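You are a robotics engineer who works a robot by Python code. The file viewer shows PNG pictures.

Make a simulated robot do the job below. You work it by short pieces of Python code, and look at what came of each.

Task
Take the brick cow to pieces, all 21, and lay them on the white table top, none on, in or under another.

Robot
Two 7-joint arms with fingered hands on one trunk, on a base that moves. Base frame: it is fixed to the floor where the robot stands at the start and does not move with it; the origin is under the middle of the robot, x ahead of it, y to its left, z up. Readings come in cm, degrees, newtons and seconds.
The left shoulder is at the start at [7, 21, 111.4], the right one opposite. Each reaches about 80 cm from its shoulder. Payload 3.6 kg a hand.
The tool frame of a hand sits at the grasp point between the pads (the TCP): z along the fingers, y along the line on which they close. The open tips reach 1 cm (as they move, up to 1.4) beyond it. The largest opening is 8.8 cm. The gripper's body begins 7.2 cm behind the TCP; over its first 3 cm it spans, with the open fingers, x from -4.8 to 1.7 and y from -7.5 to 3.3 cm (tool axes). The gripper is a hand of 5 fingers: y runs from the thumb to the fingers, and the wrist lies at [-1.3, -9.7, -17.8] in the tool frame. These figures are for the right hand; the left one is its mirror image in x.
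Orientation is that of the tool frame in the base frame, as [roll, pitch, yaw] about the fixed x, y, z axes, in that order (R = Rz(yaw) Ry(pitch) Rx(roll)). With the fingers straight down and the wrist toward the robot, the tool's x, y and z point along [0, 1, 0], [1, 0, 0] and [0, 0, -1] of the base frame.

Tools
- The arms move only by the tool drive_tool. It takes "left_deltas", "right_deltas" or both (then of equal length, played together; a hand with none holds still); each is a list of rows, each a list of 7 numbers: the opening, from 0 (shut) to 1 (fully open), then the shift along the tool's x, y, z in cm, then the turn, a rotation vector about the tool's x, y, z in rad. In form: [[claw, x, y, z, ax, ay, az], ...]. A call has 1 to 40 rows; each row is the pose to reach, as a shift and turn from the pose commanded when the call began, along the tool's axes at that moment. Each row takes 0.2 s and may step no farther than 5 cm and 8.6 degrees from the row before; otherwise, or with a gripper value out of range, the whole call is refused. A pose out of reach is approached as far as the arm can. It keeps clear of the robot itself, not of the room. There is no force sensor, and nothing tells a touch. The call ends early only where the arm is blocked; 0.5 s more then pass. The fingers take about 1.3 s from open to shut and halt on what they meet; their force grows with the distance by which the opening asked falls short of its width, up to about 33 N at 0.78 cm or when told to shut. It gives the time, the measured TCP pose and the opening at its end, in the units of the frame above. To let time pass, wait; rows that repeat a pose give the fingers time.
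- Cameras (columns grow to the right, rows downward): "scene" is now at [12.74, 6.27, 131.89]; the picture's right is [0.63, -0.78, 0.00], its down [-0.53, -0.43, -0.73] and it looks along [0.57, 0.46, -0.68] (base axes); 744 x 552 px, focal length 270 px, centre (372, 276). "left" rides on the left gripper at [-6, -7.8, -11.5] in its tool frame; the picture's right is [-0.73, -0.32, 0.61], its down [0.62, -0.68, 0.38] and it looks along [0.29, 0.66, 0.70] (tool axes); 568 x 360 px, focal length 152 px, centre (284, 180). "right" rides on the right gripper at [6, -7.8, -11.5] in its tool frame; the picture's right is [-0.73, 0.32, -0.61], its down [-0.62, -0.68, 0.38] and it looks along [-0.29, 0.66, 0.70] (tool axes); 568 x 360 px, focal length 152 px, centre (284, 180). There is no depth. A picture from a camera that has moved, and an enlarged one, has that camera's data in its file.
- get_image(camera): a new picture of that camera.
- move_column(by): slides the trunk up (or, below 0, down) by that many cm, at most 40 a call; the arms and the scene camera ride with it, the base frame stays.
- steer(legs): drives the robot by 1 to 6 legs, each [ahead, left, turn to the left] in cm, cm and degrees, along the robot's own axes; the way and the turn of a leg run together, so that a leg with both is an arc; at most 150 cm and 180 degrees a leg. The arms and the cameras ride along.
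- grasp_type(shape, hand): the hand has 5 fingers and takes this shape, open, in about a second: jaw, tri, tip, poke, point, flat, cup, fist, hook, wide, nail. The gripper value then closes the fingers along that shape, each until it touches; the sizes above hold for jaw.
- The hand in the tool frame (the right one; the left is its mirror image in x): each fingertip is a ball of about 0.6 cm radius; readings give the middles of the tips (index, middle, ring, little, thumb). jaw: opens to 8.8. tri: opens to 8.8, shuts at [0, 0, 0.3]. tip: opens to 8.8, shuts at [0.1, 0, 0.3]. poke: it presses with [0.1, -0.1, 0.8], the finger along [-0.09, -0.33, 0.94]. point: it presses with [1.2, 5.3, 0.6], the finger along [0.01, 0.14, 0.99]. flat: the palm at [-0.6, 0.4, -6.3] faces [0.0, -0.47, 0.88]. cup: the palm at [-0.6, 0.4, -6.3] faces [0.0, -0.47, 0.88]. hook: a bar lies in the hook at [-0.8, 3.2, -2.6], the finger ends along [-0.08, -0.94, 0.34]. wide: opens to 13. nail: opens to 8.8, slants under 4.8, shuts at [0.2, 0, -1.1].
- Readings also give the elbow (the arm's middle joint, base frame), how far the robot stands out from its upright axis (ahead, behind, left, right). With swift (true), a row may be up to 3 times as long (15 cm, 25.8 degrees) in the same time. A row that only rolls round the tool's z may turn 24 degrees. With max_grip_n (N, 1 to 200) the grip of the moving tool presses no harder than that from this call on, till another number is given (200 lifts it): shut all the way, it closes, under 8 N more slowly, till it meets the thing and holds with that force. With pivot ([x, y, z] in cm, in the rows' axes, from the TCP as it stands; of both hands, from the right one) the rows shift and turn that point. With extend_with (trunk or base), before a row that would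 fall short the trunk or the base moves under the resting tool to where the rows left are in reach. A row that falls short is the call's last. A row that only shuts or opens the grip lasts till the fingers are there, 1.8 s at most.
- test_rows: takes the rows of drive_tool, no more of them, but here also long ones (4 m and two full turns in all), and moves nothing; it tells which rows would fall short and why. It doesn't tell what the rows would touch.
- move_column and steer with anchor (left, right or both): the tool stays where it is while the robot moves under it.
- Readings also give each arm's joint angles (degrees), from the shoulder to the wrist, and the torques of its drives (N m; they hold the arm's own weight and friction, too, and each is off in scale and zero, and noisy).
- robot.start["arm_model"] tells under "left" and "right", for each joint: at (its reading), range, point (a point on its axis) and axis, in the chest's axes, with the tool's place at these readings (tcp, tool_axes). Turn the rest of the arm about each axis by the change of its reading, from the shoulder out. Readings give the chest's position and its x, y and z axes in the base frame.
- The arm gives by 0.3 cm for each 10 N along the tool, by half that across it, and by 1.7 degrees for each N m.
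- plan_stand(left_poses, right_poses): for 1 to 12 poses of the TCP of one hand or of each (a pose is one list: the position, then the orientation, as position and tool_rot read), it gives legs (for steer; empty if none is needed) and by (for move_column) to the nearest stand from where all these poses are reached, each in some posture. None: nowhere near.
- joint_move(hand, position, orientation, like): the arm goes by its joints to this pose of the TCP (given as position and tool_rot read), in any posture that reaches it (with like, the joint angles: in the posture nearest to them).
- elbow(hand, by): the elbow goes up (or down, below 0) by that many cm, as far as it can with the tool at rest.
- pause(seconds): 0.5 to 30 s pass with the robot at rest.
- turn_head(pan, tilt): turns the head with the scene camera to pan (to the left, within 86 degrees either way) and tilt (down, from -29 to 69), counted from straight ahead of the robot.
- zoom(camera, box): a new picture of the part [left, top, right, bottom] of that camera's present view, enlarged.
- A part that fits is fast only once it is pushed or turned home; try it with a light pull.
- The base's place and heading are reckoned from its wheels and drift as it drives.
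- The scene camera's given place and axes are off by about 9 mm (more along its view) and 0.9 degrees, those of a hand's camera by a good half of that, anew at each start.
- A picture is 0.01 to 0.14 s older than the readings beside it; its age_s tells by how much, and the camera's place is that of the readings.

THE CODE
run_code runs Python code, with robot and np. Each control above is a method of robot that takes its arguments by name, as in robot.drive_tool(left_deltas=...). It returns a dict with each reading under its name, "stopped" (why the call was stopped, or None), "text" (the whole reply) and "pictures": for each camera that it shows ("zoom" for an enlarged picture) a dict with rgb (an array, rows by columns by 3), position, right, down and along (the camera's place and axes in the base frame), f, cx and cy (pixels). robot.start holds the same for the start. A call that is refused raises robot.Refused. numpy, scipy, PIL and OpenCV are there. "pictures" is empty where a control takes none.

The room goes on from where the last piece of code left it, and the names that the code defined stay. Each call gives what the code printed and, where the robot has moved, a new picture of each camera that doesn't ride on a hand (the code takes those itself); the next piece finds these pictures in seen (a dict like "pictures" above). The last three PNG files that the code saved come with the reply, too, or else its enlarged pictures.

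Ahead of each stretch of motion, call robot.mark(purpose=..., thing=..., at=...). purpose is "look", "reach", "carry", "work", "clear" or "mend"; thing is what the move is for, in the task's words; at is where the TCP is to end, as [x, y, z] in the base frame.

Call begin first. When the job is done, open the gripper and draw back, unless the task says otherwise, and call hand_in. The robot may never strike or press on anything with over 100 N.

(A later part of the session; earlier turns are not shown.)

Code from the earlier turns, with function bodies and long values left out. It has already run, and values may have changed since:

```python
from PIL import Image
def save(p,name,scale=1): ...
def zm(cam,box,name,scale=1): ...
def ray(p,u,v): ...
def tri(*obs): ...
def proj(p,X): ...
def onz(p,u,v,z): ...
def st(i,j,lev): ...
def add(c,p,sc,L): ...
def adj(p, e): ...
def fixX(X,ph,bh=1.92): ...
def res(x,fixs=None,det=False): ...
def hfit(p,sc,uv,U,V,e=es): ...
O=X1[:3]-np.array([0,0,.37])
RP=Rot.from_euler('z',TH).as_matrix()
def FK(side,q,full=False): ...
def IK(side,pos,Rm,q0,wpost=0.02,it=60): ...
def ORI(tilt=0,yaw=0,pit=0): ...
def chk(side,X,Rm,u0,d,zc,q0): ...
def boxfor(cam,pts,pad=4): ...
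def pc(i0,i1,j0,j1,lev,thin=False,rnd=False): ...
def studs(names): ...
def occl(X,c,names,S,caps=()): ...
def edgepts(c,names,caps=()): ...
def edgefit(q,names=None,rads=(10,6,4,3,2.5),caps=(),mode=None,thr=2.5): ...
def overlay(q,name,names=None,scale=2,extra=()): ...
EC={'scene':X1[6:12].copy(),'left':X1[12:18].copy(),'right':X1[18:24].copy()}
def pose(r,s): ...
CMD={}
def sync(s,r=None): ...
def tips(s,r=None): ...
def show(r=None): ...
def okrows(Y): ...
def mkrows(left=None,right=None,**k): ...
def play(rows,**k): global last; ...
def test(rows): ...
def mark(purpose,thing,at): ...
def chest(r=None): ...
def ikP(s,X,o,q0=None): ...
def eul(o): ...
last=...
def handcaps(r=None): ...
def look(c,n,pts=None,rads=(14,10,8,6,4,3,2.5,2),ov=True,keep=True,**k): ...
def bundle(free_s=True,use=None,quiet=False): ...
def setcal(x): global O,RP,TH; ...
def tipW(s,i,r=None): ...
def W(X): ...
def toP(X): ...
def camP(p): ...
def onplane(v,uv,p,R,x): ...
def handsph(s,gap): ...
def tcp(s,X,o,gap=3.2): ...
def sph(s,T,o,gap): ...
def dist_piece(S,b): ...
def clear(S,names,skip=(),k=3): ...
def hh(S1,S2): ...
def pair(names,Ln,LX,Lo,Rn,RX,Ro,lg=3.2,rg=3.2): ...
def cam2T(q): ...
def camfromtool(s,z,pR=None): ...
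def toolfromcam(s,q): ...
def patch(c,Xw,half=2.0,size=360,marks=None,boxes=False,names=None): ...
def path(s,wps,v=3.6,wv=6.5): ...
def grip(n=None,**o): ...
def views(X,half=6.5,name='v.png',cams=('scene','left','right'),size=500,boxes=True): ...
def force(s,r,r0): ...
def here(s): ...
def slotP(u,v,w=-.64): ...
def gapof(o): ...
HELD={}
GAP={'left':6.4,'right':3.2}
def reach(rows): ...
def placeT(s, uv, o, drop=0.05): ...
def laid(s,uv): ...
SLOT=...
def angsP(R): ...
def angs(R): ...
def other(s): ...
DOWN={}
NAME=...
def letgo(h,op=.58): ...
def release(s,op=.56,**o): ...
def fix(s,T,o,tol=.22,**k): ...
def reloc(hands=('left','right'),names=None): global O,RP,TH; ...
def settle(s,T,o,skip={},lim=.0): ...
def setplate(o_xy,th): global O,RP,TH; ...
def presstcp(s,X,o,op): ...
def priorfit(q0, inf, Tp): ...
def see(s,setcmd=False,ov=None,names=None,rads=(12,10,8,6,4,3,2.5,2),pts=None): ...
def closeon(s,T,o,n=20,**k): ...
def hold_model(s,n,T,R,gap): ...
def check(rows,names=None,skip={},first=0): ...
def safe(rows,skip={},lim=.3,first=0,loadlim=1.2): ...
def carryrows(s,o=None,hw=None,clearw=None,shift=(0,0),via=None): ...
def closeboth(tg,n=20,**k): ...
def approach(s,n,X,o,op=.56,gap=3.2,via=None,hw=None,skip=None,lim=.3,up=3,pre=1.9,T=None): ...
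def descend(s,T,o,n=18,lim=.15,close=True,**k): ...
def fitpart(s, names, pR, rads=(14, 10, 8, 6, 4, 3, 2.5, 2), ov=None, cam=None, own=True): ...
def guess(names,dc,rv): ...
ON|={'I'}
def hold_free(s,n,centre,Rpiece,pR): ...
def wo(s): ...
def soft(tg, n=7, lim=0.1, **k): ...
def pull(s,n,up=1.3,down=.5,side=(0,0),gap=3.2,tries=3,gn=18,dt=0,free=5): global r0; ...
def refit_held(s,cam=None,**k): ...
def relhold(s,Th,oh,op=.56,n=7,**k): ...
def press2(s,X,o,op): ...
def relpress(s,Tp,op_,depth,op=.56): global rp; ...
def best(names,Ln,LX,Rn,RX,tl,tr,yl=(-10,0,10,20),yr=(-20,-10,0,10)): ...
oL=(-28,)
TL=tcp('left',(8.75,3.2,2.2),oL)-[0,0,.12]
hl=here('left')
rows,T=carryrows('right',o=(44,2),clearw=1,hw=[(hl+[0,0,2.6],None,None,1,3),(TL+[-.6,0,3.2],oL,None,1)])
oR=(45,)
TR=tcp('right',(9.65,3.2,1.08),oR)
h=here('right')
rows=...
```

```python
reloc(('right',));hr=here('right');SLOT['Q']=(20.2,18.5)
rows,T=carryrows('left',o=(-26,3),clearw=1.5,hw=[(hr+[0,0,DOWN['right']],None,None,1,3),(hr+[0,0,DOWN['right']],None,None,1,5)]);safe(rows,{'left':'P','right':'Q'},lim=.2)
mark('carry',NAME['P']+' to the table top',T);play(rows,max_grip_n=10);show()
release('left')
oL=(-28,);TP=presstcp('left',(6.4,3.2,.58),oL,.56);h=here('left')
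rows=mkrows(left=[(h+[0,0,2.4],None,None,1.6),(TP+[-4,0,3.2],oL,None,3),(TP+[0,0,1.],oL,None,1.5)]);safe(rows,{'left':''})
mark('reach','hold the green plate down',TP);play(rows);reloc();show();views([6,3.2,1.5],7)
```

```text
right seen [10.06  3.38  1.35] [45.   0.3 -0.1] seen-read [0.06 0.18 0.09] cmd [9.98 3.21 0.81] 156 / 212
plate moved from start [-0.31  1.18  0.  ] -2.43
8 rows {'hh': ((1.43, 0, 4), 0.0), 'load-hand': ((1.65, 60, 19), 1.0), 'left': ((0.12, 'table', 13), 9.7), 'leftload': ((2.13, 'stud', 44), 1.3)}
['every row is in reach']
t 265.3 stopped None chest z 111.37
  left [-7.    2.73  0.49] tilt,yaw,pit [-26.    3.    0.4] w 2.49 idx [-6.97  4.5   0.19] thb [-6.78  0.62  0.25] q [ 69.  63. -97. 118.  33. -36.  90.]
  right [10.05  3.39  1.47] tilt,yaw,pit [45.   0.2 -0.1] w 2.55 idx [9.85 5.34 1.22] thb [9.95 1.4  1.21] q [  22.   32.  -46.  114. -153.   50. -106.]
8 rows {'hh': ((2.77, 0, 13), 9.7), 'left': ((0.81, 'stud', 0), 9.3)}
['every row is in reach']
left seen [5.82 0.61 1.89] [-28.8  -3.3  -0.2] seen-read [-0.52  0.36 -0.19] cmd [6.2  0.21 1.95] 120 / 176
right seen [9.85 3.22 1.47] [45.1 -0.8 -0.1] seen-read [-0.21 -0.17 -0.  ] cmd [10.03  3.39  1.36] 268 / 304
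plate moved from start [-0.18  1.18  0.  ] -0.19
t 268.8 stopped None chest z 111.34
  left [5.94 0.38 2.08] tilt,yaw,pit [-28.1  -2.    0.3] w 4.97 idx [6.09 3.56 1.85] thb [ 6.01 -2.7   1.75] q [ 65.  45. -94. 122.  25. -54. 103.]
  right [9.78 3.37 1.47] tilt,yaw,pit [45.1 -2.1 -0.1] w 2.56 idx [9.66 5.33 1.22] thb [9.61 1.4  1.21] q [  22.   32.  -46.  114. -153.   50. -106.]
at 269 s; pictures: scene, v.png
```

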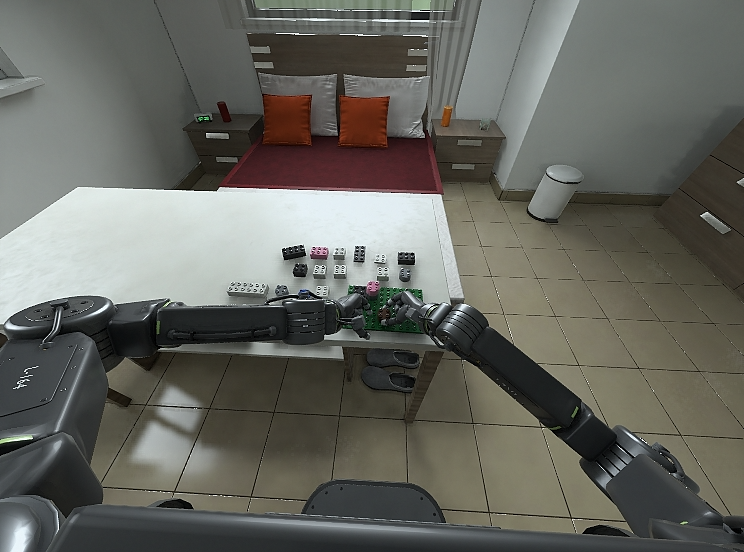

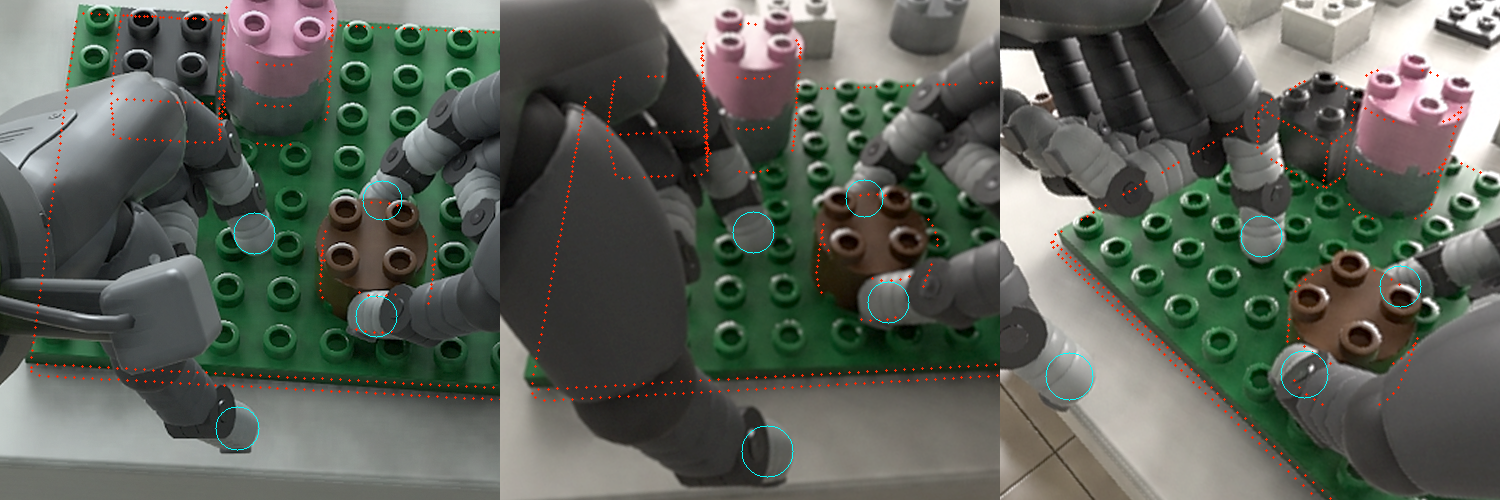

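```python
reloc(('right',));reloc(('right',));_=fitpart('scene',sorted(ON),(O,RP));show();views([6,3.2,1.5],7)
```

```text
right seen [9.85 3.23 1.44] [45.1 -0.8 -0. ] seen-read [ 0.07 -0.14 -0.02] cmd [9.76 3.38 1.36] 255 / 281
plate moved from start [-0.16  1.33  0.  ] -1.46
right seen [9.85 3.24 1.44] [45.1 -0.8 -0.1] seen-read [-0.    0.   -0.03] cmd [9.83 3.23 1.36] 255 / 289
plate moved from start [-0.16  1.32  0.  ] -1.43
scene ['K', 'M', 'N', 'Q', 'U'] centre [9.66 6.39 1.71] rot [-0.28  1.76  1.19] 273 / 367
t 268.8 stopped None chest z 111.34
  left [6.08 0.16 2.08] tilt,yaw,pit [-28.1  -0.8   0.3] w 4.97 idx [6.16 3.34 1.85] thb [ 6.21 -2.92  1.75] q [ 65.  45. -94. 122.  25. -54. 103.]
  right [9.85 3.24 1.47] tilt,yaw,pit [45.1 -0.8 -0.1] w 2.56 idx [9.69 5.19 1.22] thb [9.72 1.26 1.21] q [  22.   32.  -46.  114. -153.   50. -106.]
at 269 s; pictures: v.png
```

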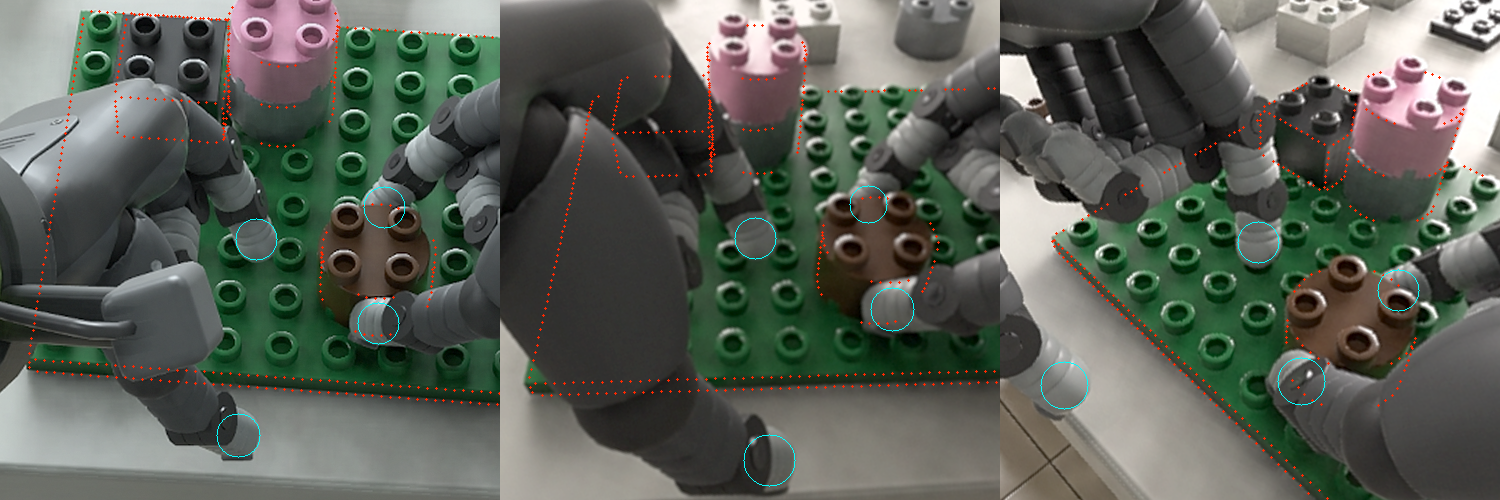

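```python
sync('left');rp=last
mark('work','press the green plate down',TP)
play(mkrows(left=[(TP-[0,0,.55],oL,None,.45)]));print(force('left',last,rp));DOWN['leftpre']=.55
pull('right','Q',up=1.5,down=.3,dt=-6,gn=17);print(force('left',last,rp));views([8.5,3.2,1.5],6)
```

```text
[ 1.85 -0.74 -8.16]
pull 0 F [-3.17  4.69  0.18] holder [ 0.02  2.05 -6.47] lag [ 0.03  0.01 -0.05] w 2.6
t 272.0 stopped None chest z 110.84
  left [6.07 0.17 0.8 ] tilt,yaw,pit [-28.1  -0.2   1.1] w 4.97 idx [6.17 3.28 0.59] thb [ 6.23 -2.9   0.43] q [ 65.  44. -95. 121.  22. -53. 105.]
  right [9.79 3.23 2.91] tilt,yaw,pit [38.8 -0.9  0.3] w 2.6 idx [9.6  5.05 2.69] thb [9.35 1.24 3.04] q [  27.   31.  -47.  117. -155.   60. -106.]
[  1.87   1.28 -14.59]
at 272 s; pictures: scene, v.png
```

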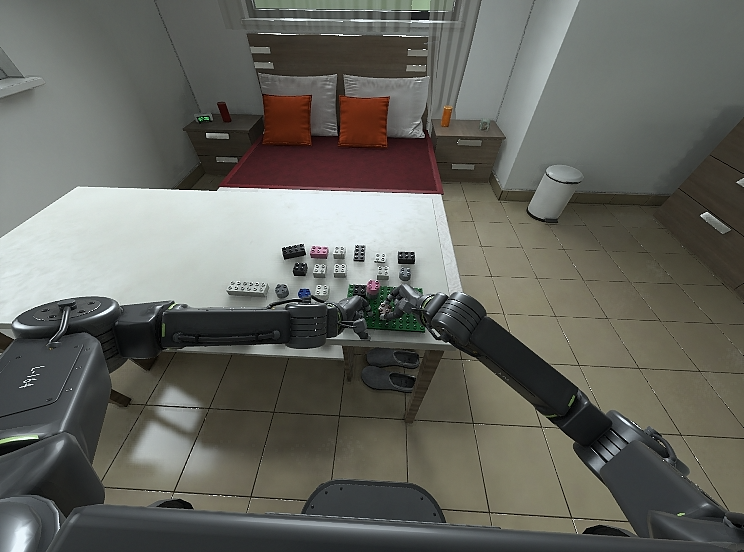

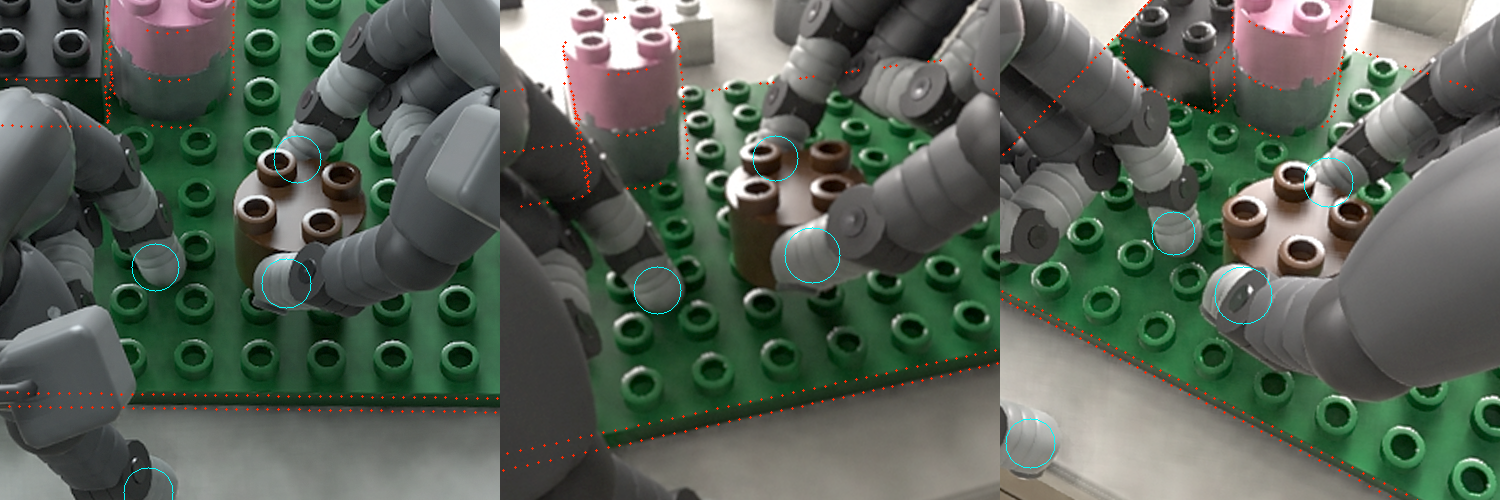

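```python
oL=(-28,);TL=tcp('left',(6.4,9.6,3.2),oL)-[0,0,.12];hl=here('left')
rows,T=carryrows('right',o=(43,2),clearw=2,via=(17.5,10),hw=[(hl+[0,0,1.2],None,None,1,3),(hl+[-.5,1,5.6],None,None,2),(TL+[-.8,0,3.4],oL,None,2)]);safe(rows,{'left':'U','right':'Q'},lim=.25,first=4)
mark('carry',NAME['Q']+' to the table top',T);play(rows,max_grip_n=10);show()
Image.fromarray(np.hstack([patch('scene',W(T),6,500,marks=[])[0],patch('right',W(T),6,500,marks=[])[0],patch('left',W(T),6,500,marks=[])[0]])).save('v.png')
```

```text
10 rows {'left': ((1.27, 'stud', 0), 7.7), 'right': ((0.67, 'table', 13), 11.7), 'rightload': ((2.39, 'laidT', 2), 7.7), 'hh': ((8.04, 4, 13), 4.0), 'load-hand': ((7.69, 0, 4), 4.0)}
['every row is in reach']
t 275.4 stopped None chest z 111.02
  left [5.55 9.51 6.75] tilt,yaw,pit [-28.   -0.3  -0.2] w 4.97 idx [ 5.65 12.61  6.47] thb [5.7  6.43 6.44] q [ 77.  40. -93. 106.  45. -47.  90.]
  right [20.29 17.38  1.12] tilt,yaw,pit [42.8  1.8 -0. ] w 0.02 idx [19.99 17.81  0.93] thb [20.34 17.11  0.85] q [  40.   34.  -43.   80. -114.   42. -145.]
at 278 s; pictures: scene, v.png
```

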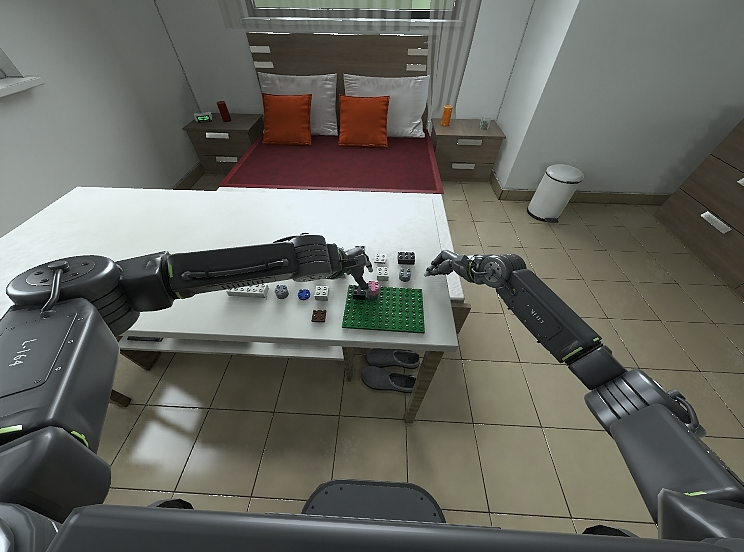

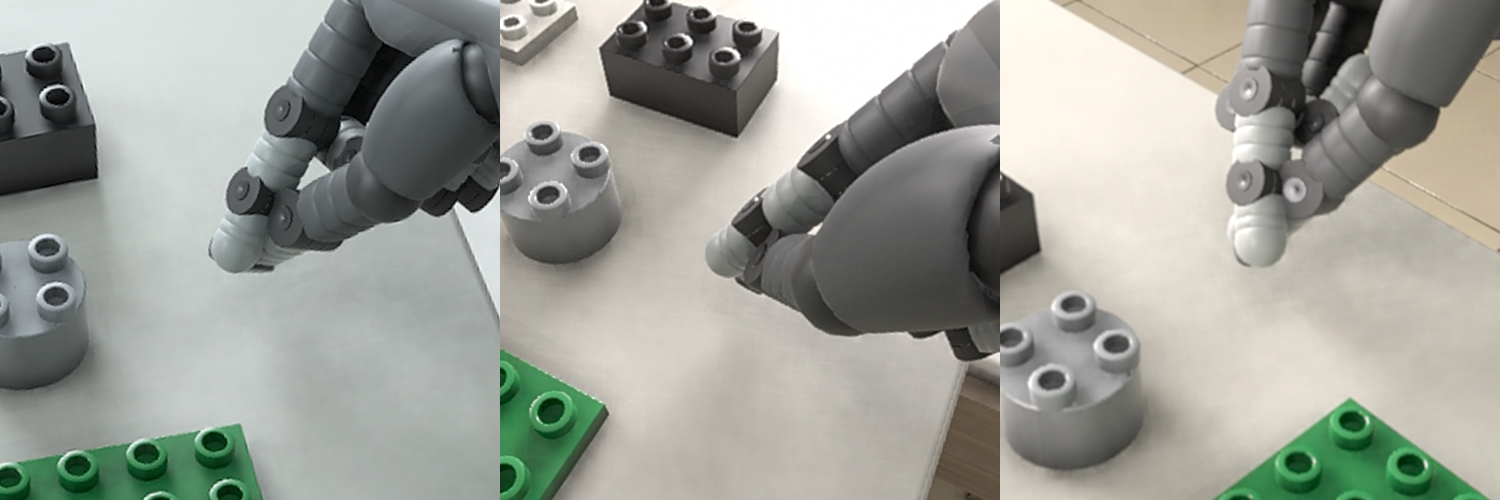

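```python
del HELD['right'];GAP['right']=0
zm('scene',[200,190,500,420],'f1',1.6)
r=robot.get_image(camera='left');save(r['pictures']['left'],'left.png',2)
r=robot.get_image(camera='right');save(r['pictures']['right'],'right.png',2)
```

```text
f1 {'position': [22.53, 13.34, 130.65], 'right': [0.4094, -0.9124, -0.0003], 'down': [-0.6789, -0.3044, -0.6682], 'along': [0.6095, 0.2738, -0.744], 'f': 648.1, 'cx': 424.8, 'cy': 206.4, 'age_s': 0.031, 'rgb': (552, 744, 3)}
at 278 s; pictures: f1.png, left.png, right.png
```

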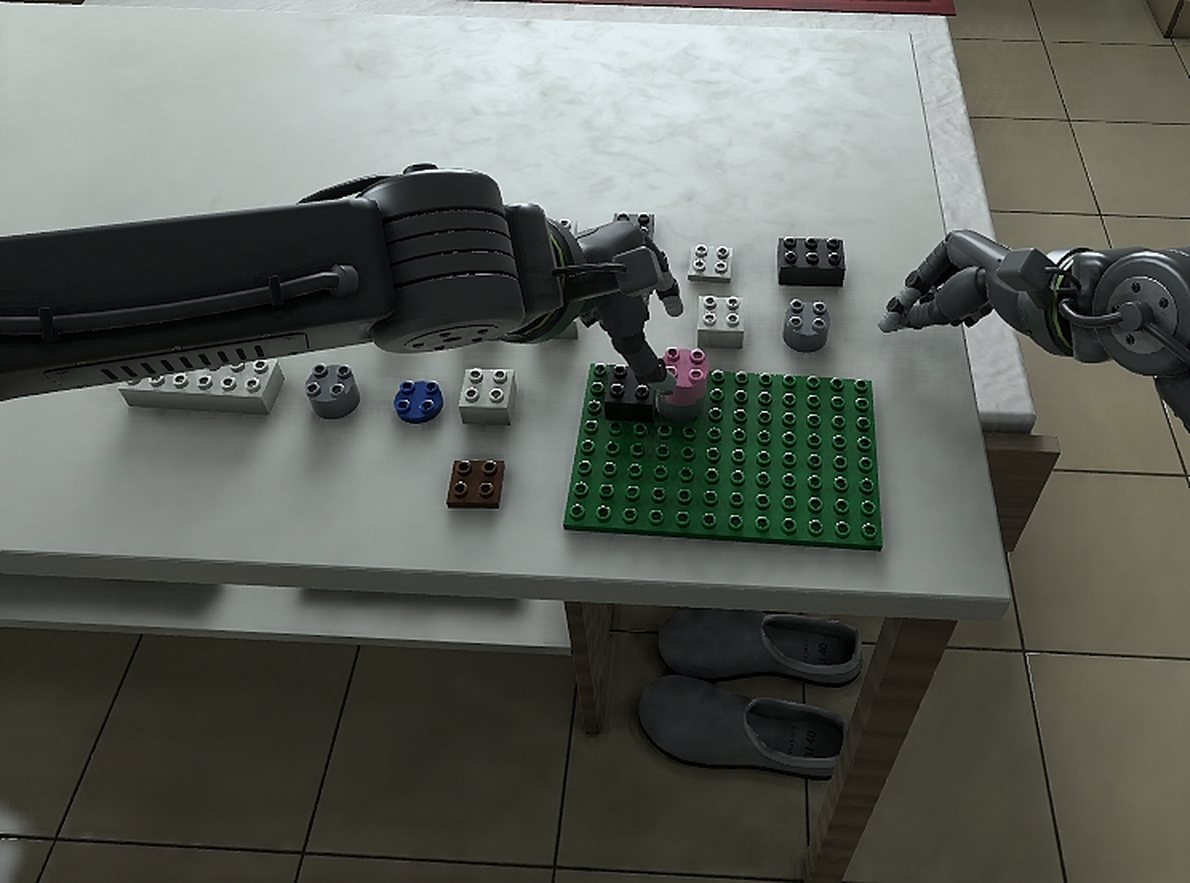

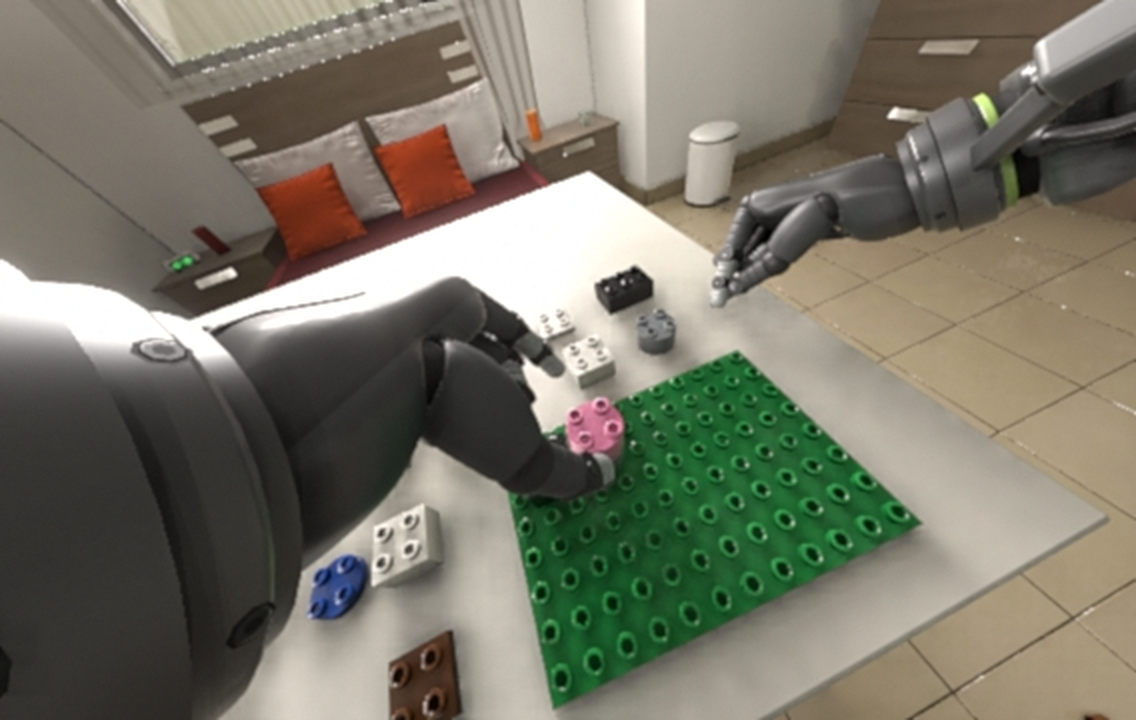

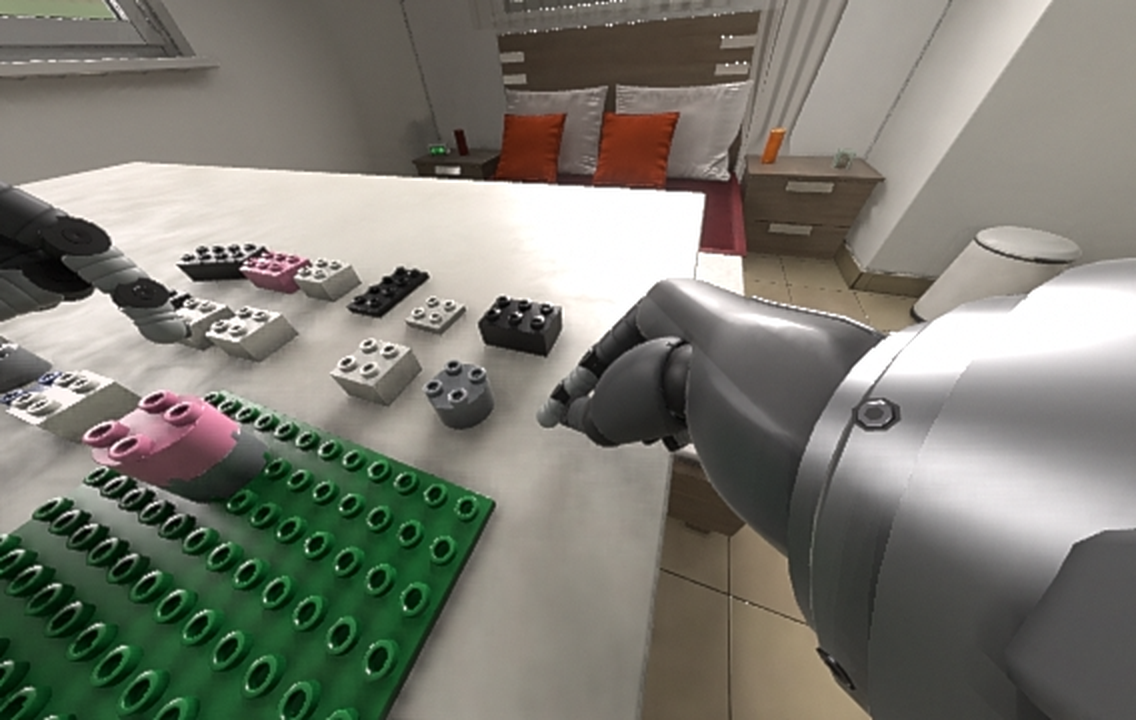

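```python
z=zm('left',[515,330,568,360],'f2',1.5);p=camfromtool('left',r['pictures']['left'] if 'left' in r['pictures'] else robot.get_image(camera='left')['pictures']['left'])
X=onz(p,547,359,1.);print(X,toP(X));ps=robot.get_image(camera='scene')['pictures']['scene'];uv=proj(adj(ps,EC['scene']),X)[0];print(uv)
_=zm('scene',[int(uv[0]-80),int(uv[1]-60),int(uv[0]+80),min(552,int(uv[1]+60))],'f3',1.4)
```

```text
f2 {'position': [51.97, 28.14, 98.24], 'right': [-0.0013, -0.9805, -0.1962], 'down': [-0.7668, 0.1269, -0.6291], 'along': [0.6418, 0.1496, -0.7521], 'f': 1634.7, 'cx': -2475.6, 'cy': -1569.1, 'age_s': 0.023, 'rgb': (360, 568, 3)}
[ 38.32 -45.51   1.  ] [ 70.64 -35.87 -78.24]
[546.57 550.96]
f3 {'position': [22.53, 13.34, 130.65], 'right': [0.4094, -0.9124, -0.0003], 'down': [-0.6789, -0.3044, -0.6682], 'along': [0.6095, 0.2738, -0.744], 'f': 1255.8, 'cx': -437.1, 'cy': -731.4, 'age_s': 0.031, 'rgb': (552, 744, 3)}
at 278 s; pictures: f2.png, f3.png
```

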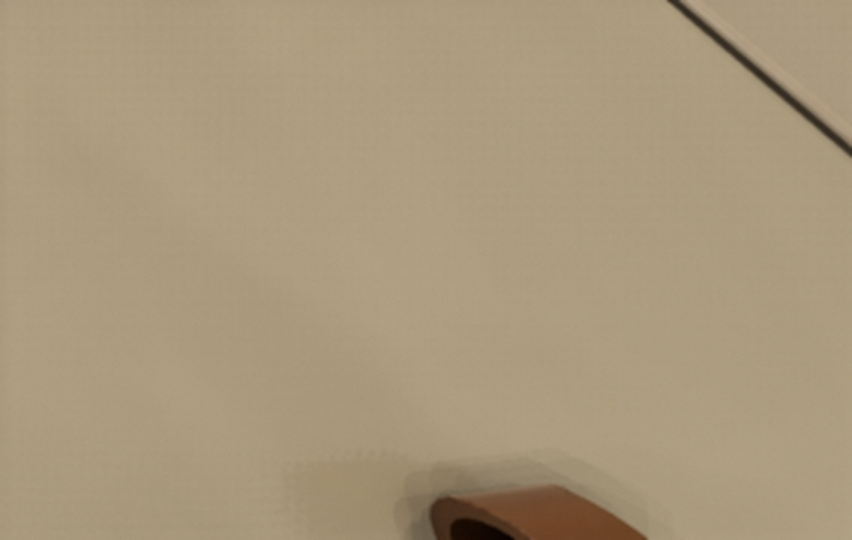

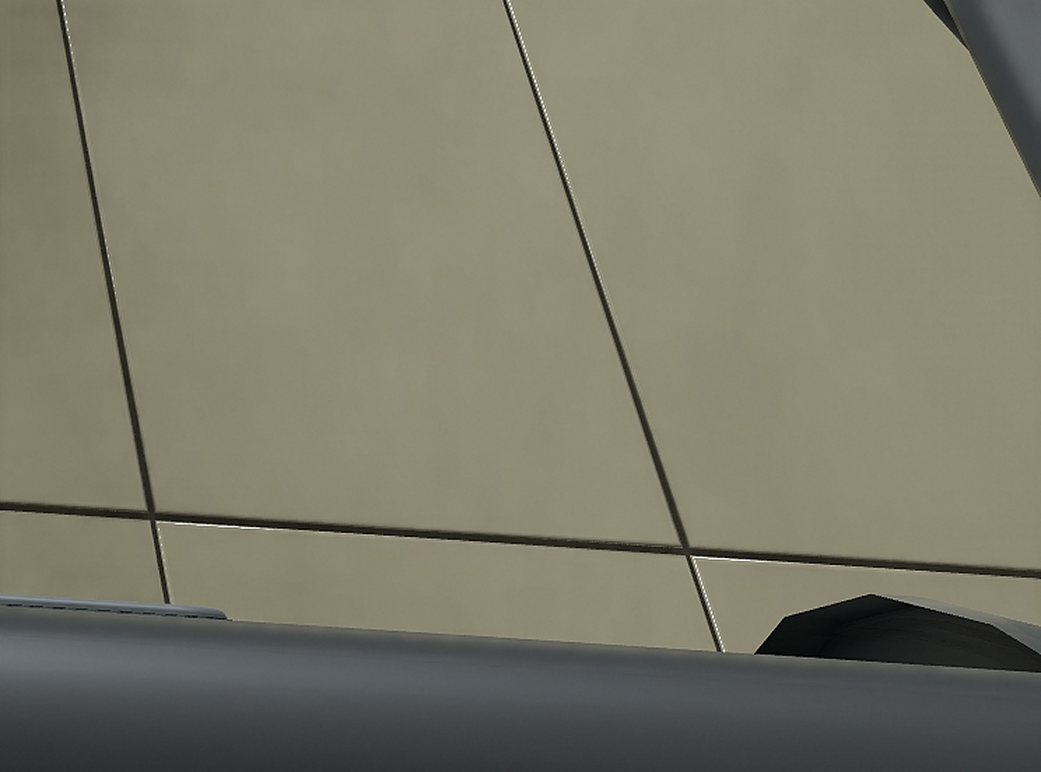

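```python
QFLOOR=X.copy();reloc(('right',))
oR=(46,);TR=tcp('right',(6.45,9.6,1.08),oR);h=here('right')
rows=mkrows(right=[(h+[0,-.5,3],None,.56,1.6),((16,11.5,5),oR,None,3),(TR+[3.8,0,1.8],oR,None,2.5),(TR+[1.9,0,.5],oR,None,1.3)]);safe(rows,{'right':''})
mark('reach','hold the '+NAME['N'],TR);play(rows);reloc(('right',));see('left',ov='o.png');show();views([6.4,9.6,2],6)
```

```text
right seen [20.71 17.11  1.47] [42.7  0.5  0.8] seen-read [ 0.42 -0.27  0.35] cmd [20.29 17.45  0.94] 180 / 249
plate moved from start [-0.35  1.36  0.  ] -0.14
9 rows {'hh': ((3.75, 0, 5), 10.3), 'right': ((0.66, 'stud', 13), 10.7)}
['every row is in reach']
right seen [8.46 9.55 2.07] [45.8  1.2  0. ] seen-read [-0.06 -0.31  0.19] cmd [8.63 9.6  1.85] 193 / 222
plate moved from start [-0.35  1.63  0.  ] -1.51
left seen [5.55 9.33 6.63] [-28.2  -0.4  -0.2] seen-read [-0.15  0.14 -0.11] cmd [5.61 9.29 6.83] 186 / 193
t 280.4 stopped None chest z 110.95
  left [5.71 9.19 6.74] tilt,yaw,pit [-28.   -0.2  -0.2] w 4.97 idx [ 5.81 12.29  6.46] thb [5.87 6.11 6.43] q [ 77.  40. -93. 106.  45. -47.  90.]
  right [8.46 9.55 1.88] tilt,yaw,pit [45.9  1.2 -0.1] w 4.9 idx [ 8.21 12.56  1.64] thb [8.35 6.45 1.77] q [  32.   26.  -46.   99. -143.   47. -116.]
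at 280 s; pictures: scene, o.png, v.png
```

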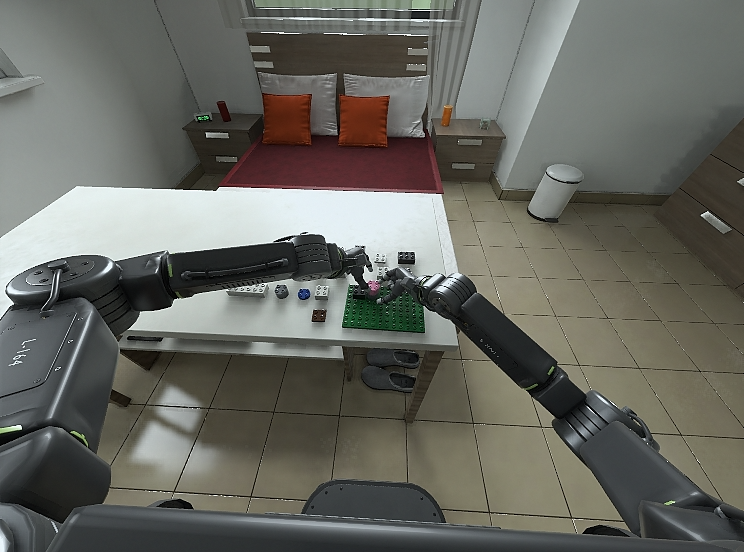

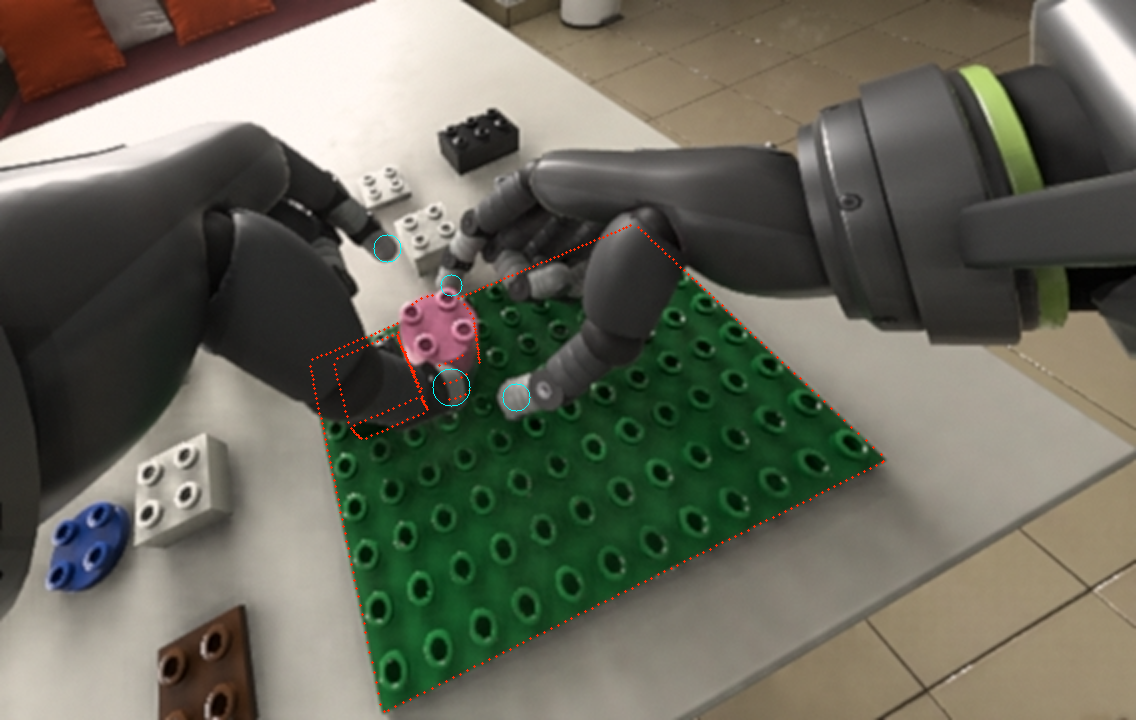

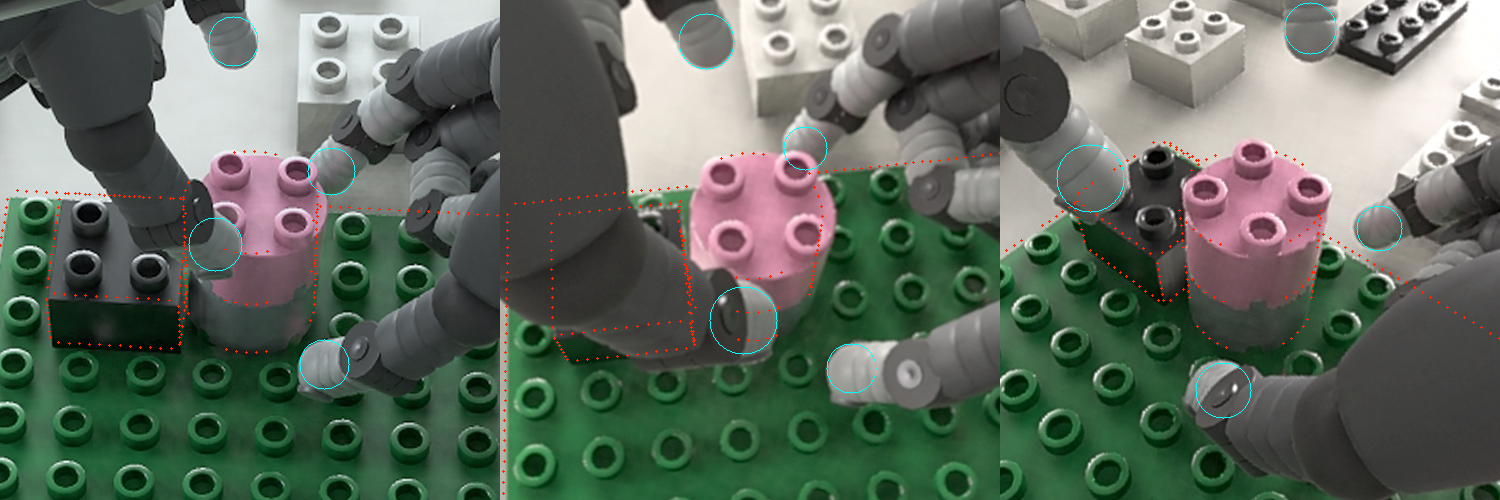

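```python
reloc();soft({'right':(TR,oR)},lim=.05);reloc(('left',))
oL=(-30,);TL=tcp('left',(6.4,9.6,3.1),oL)-[0,0,.12]
mark('reach',NAME['K'],TL);soft({'left':(TL,oL)},lim=-.1);show();views([6.4,9.6,2.4],3.5)
```

```text
left seen [5.55 9.33 6.63] [-28.2  -0.4  -0.2] seen-read [-0.15  0.14 -0.11] cmd [5.61 9.29 6.83] 186 / 193
right seen [8.45 9.55 2.06] [45.8  1.3 -0. ] seen-read [-0.01  0.    0.18] cmd [8.58 9.3  1.85] 185 / 215
plate moved from start [-0.27  1.57  0.  ] -1.48
right seen [8.46 9.55 2.08] [45.8  1.3  0. ] seen-read [ 0.09 -0.06  0.2 ] cmd [8.5  9.36 1.85] 193 / 217
3 rows {'right': ((0.25, 'stud', 13), 3.3), 'hh': ((2.81, 0, 9), 4.3)}
left seen [5.56 9.58 6.61] [-28.2  -0.6  -0.2] seen-read [-0.06  0.32 -0.14] cmd [5.53 9.36 6.83] 159 / 164
plate moved from start [-0.21  1.27  0.  ] -1.16
left seen [5.61 9.58 6.65] [-28.1  -0.6  -0.2] seen-read [ 0.05  0.   -0.1 ] cmd [5.47 9.67 6.83] 167 / 182
5 rows {'left': ((0.71, 'stud', 31), 6.7), 'hh': ((-0.05, 0, 4), 6.7)}
t 286.4 stopped None chest z 110.96
  left [5.96 9.73 3.42] tilt,yaw,pit [-29.8   0.4   0.2] w 2.55 idx [ 6.09 11.52  3.13] thb [6.07 7.62 3.26] q [ 72.  39. -92. 104.  39. -44.  93.]
  right [6.67 9.64 1.1 ] tilt,yaw,pit [46.4 -0.5 -0.3] w 2.68 idx [ 6.47 11.49  0.96] thb [6.53 7.39 0.98] q [  31.   23.  -46.   98. -147.   47. -114.]
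at 286 s; pictures: scene, v.png
```

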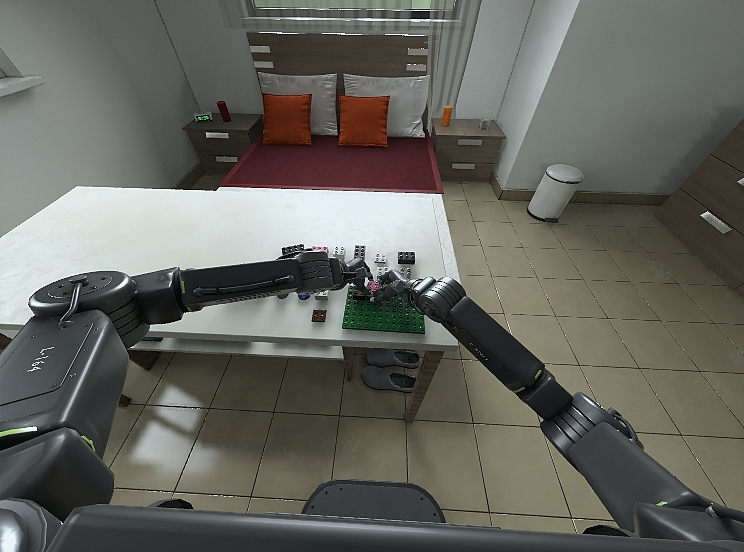

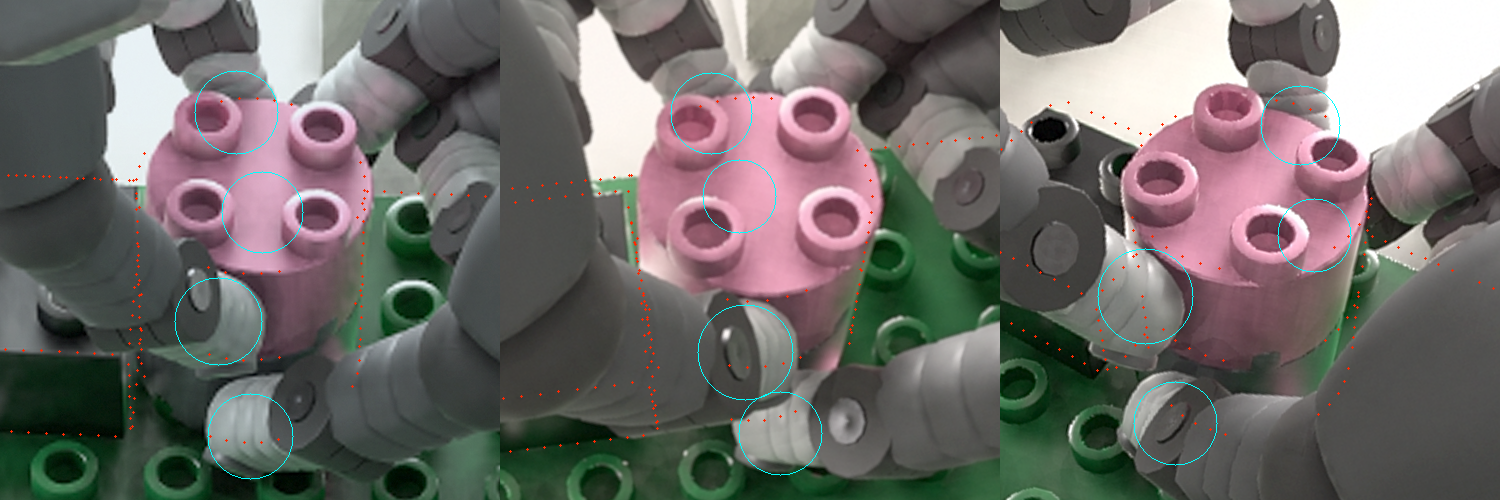

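```python
d=RP@np.array([.32,-.1,-.15])@CMD['left'][1]
play({'left':np.array([np.r_[.47,np.zeros(6)],np.r_[.47,d,0,0,0],np.r_[.47,d,0,0,0],np.r_[0,d,0,0,0]])},max_grip_n=7);show();views([6.4,9.6,2.4],3.5)
```

```text
t 289.4 stopped None chest z 110.95
  left [6.35 9.6  3.12] tilt,yaw,pit [-29.8   0.4   0.2] w 2.79 idx [ 6.45 11.46  2.88] thb [6.46 7.49 2.96] q [ 71.  39. -92. 104.  38. -44.  93.]
  right [6.67 9.65 1.12] tilt,yaw,pit [46.4 -0.5 -0.3] w 2.68 idx [ 6.42 11.33  0.87] thb [6.53 7.4  1.  ] q [  31.   23.  -46.   98. -147.   47. -114.]
at 289 s; pictures: scene, v.png
```

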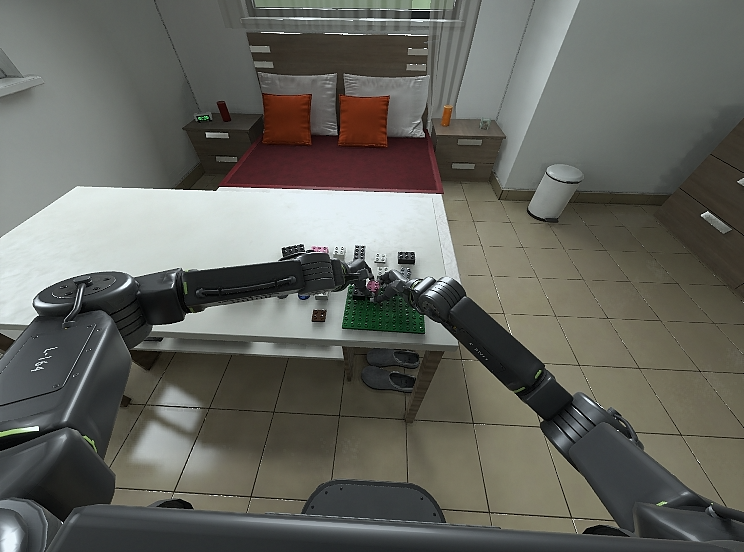

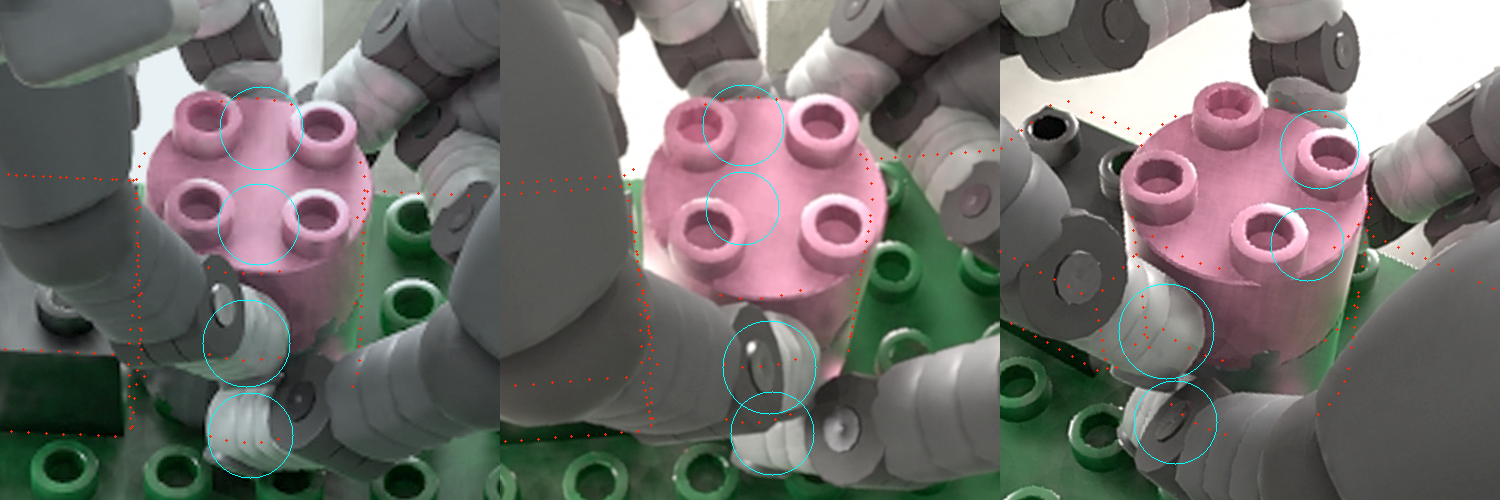

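```python
pull('left','K',up=1.3,down=.55,gn=16);print(last['left_fingertips']);views([6.4,9.6,3],4)
```

```text
pull 0 F [-1.35 -0.08  0.23] holder [-2.05  0.45 -6.7 ] lag [ 0.26 -0.02 -0.2 ] w 2.37
t 291.2 stopped None chest z 110.93
  left [6.27 9.52 4.67] tilt,yaw,pit [-29.8   0.4   0.3] w 2.37 idx [ 6.4  11.34  4.36] thb [6.44 7.47 4.5 ] q [ 73.  39. -91. 105.  40. -45.  92.]
  right [6.82 9.75 0.9 ] tilt,yaw,pit [46.2 -0.6 -0. ] w 2.51 idx [ 6.37 11.45  0.97] thb [6.53 7.64 0.92] q [  31.   23.  -46.   97. -147.   46. -114.]
[[0.03, 1.81, 0.34], [0.67, -0.12, -4.95], [2.13, -0.43, -5.49], [3.09, -0.53, -5.83], [-0.06, -2.04, 0.22]]
at 291 s; pictures: scene, v.png
```

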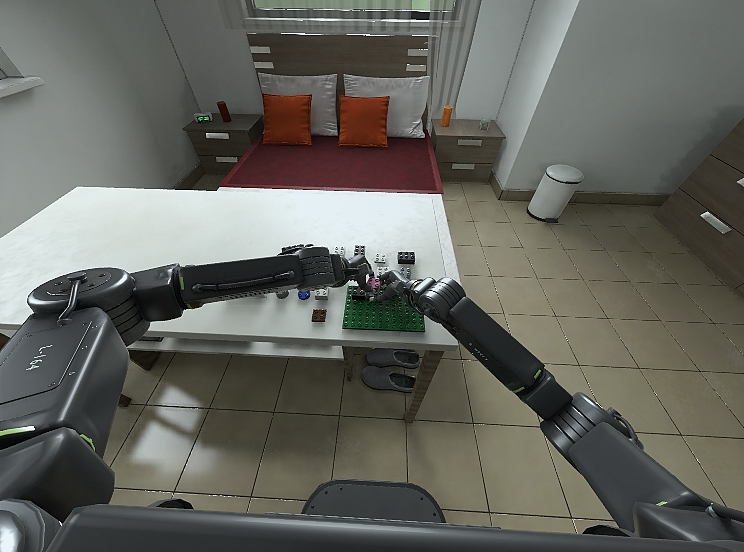

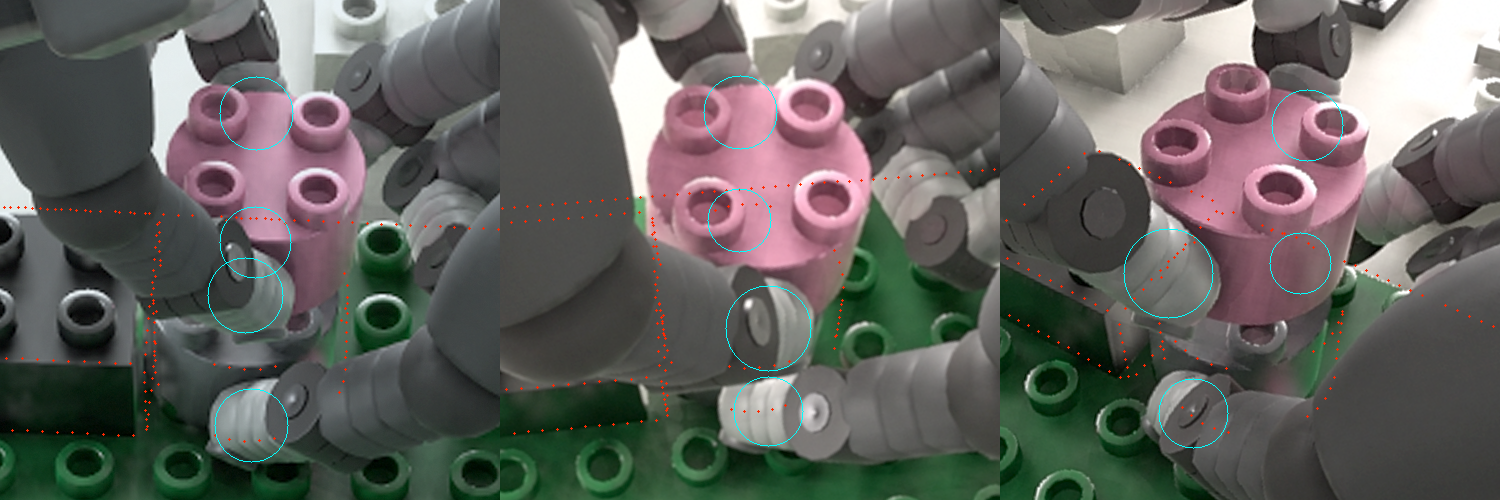

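```python
reloc(('right',));hr=here('right')
rows,T=carryrows('left',o=(-27,1),hw=[(hr+[0,0,DOWN['right']],None,None,1,3),(hr+[0,0,DOWN['right']],None,None,1,8)]);safe(rows,{'left':'K','right':'N'},lim=.2)
mark('carry',NAME['K']+' to the table top',T);play(rows,max_grip_n=7);show()
if last['left_grip_width']<1.5: raise RuntimeError('lost')
GN=7;release('left')
oL=(-25,);TL=approach('left','M',(3.2,9.6,1.28),oL);reloc();show();views([4.4,9.6,1.5],6)
```

```text
right seen [7.14 9.72 0.98] [46.2 -2.  -0. ] seen-read [ 0.32 -0.03  0.08] cmd [6.68 9.91 0.8 ] 120 / 146
plate moved from start [-0.45  1.37  0.  ] 0.25
11 rows {'hh': ((1.08, 13, 18), 0.0), 'load-hand': ((1.76, 34, 28), 1.0), 'left': ((0.36, 'table', 13), 12.7), 'leftload': ((1.63, 'laidO', 34), 7.7)}
['every row is in reach']
t 294.7 stopped None chest z 111.06
  left [-19.3   17.25   0.97] tilt,yaw,pit [-26.7   1.3   0.1] w 2.5 idx [-19.03  19.11   0.63] thb [-19.24  15.17   0.63] q [ 73.  55. -94.  76.  96. -27.  24.]
  right [6.95 9.82 1.31] tilt,yaw,pit [46.3 -1.9 -0.1] w 2.25 idx [ 6.73 11.64  1.07] thb [6.67 7.62 1.1 ] q [  30.   22.  -45.   98. -147.   47. -114.]
10 rows {'hh': ((3.16, 13, 13), 11.7), 'left': ((0.85, 'laidK', 0), 1.3)}
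['every row is in reach']
left seen [2.34 9.54 3.62] [-24.8   1.6   0.2] seen-read [-0.14 -0.17  0.02] cmd [2.71 9.6  3.42] 191 / 222
right seen [6.93 9.73 1.3 ] [46.4 -0.3 -0.1] seen-read [-0.06 -0.1  -0.01] cmd [7.   9.88 1.35] 151 / 170
plate moved from start [-0.42  1.37  0.  ] -1.25
t 299.6 stopped None chest z 110.73
  left [2.38 9.52 3.6 ] tilt,yaw,pit [-24.7   1.6   0.2] w 5.25 idx [ 2.41 12.72  3.23] thb [2.57 6.37 3.35] q [ 77.  43. -97. 106.  41. -46.  91.]
  right [6.89 9.75 1.31] tilt,yaw,pit [46.4 -0.3 -0.1] w 2.25 idx [ 6.69 11.57  0.92] thb [6.67 7.54 1.1 ] q [  31.   22.  -45.   98. -147.   47. -114.]
at 300 s; pictures: scene, v.png
```

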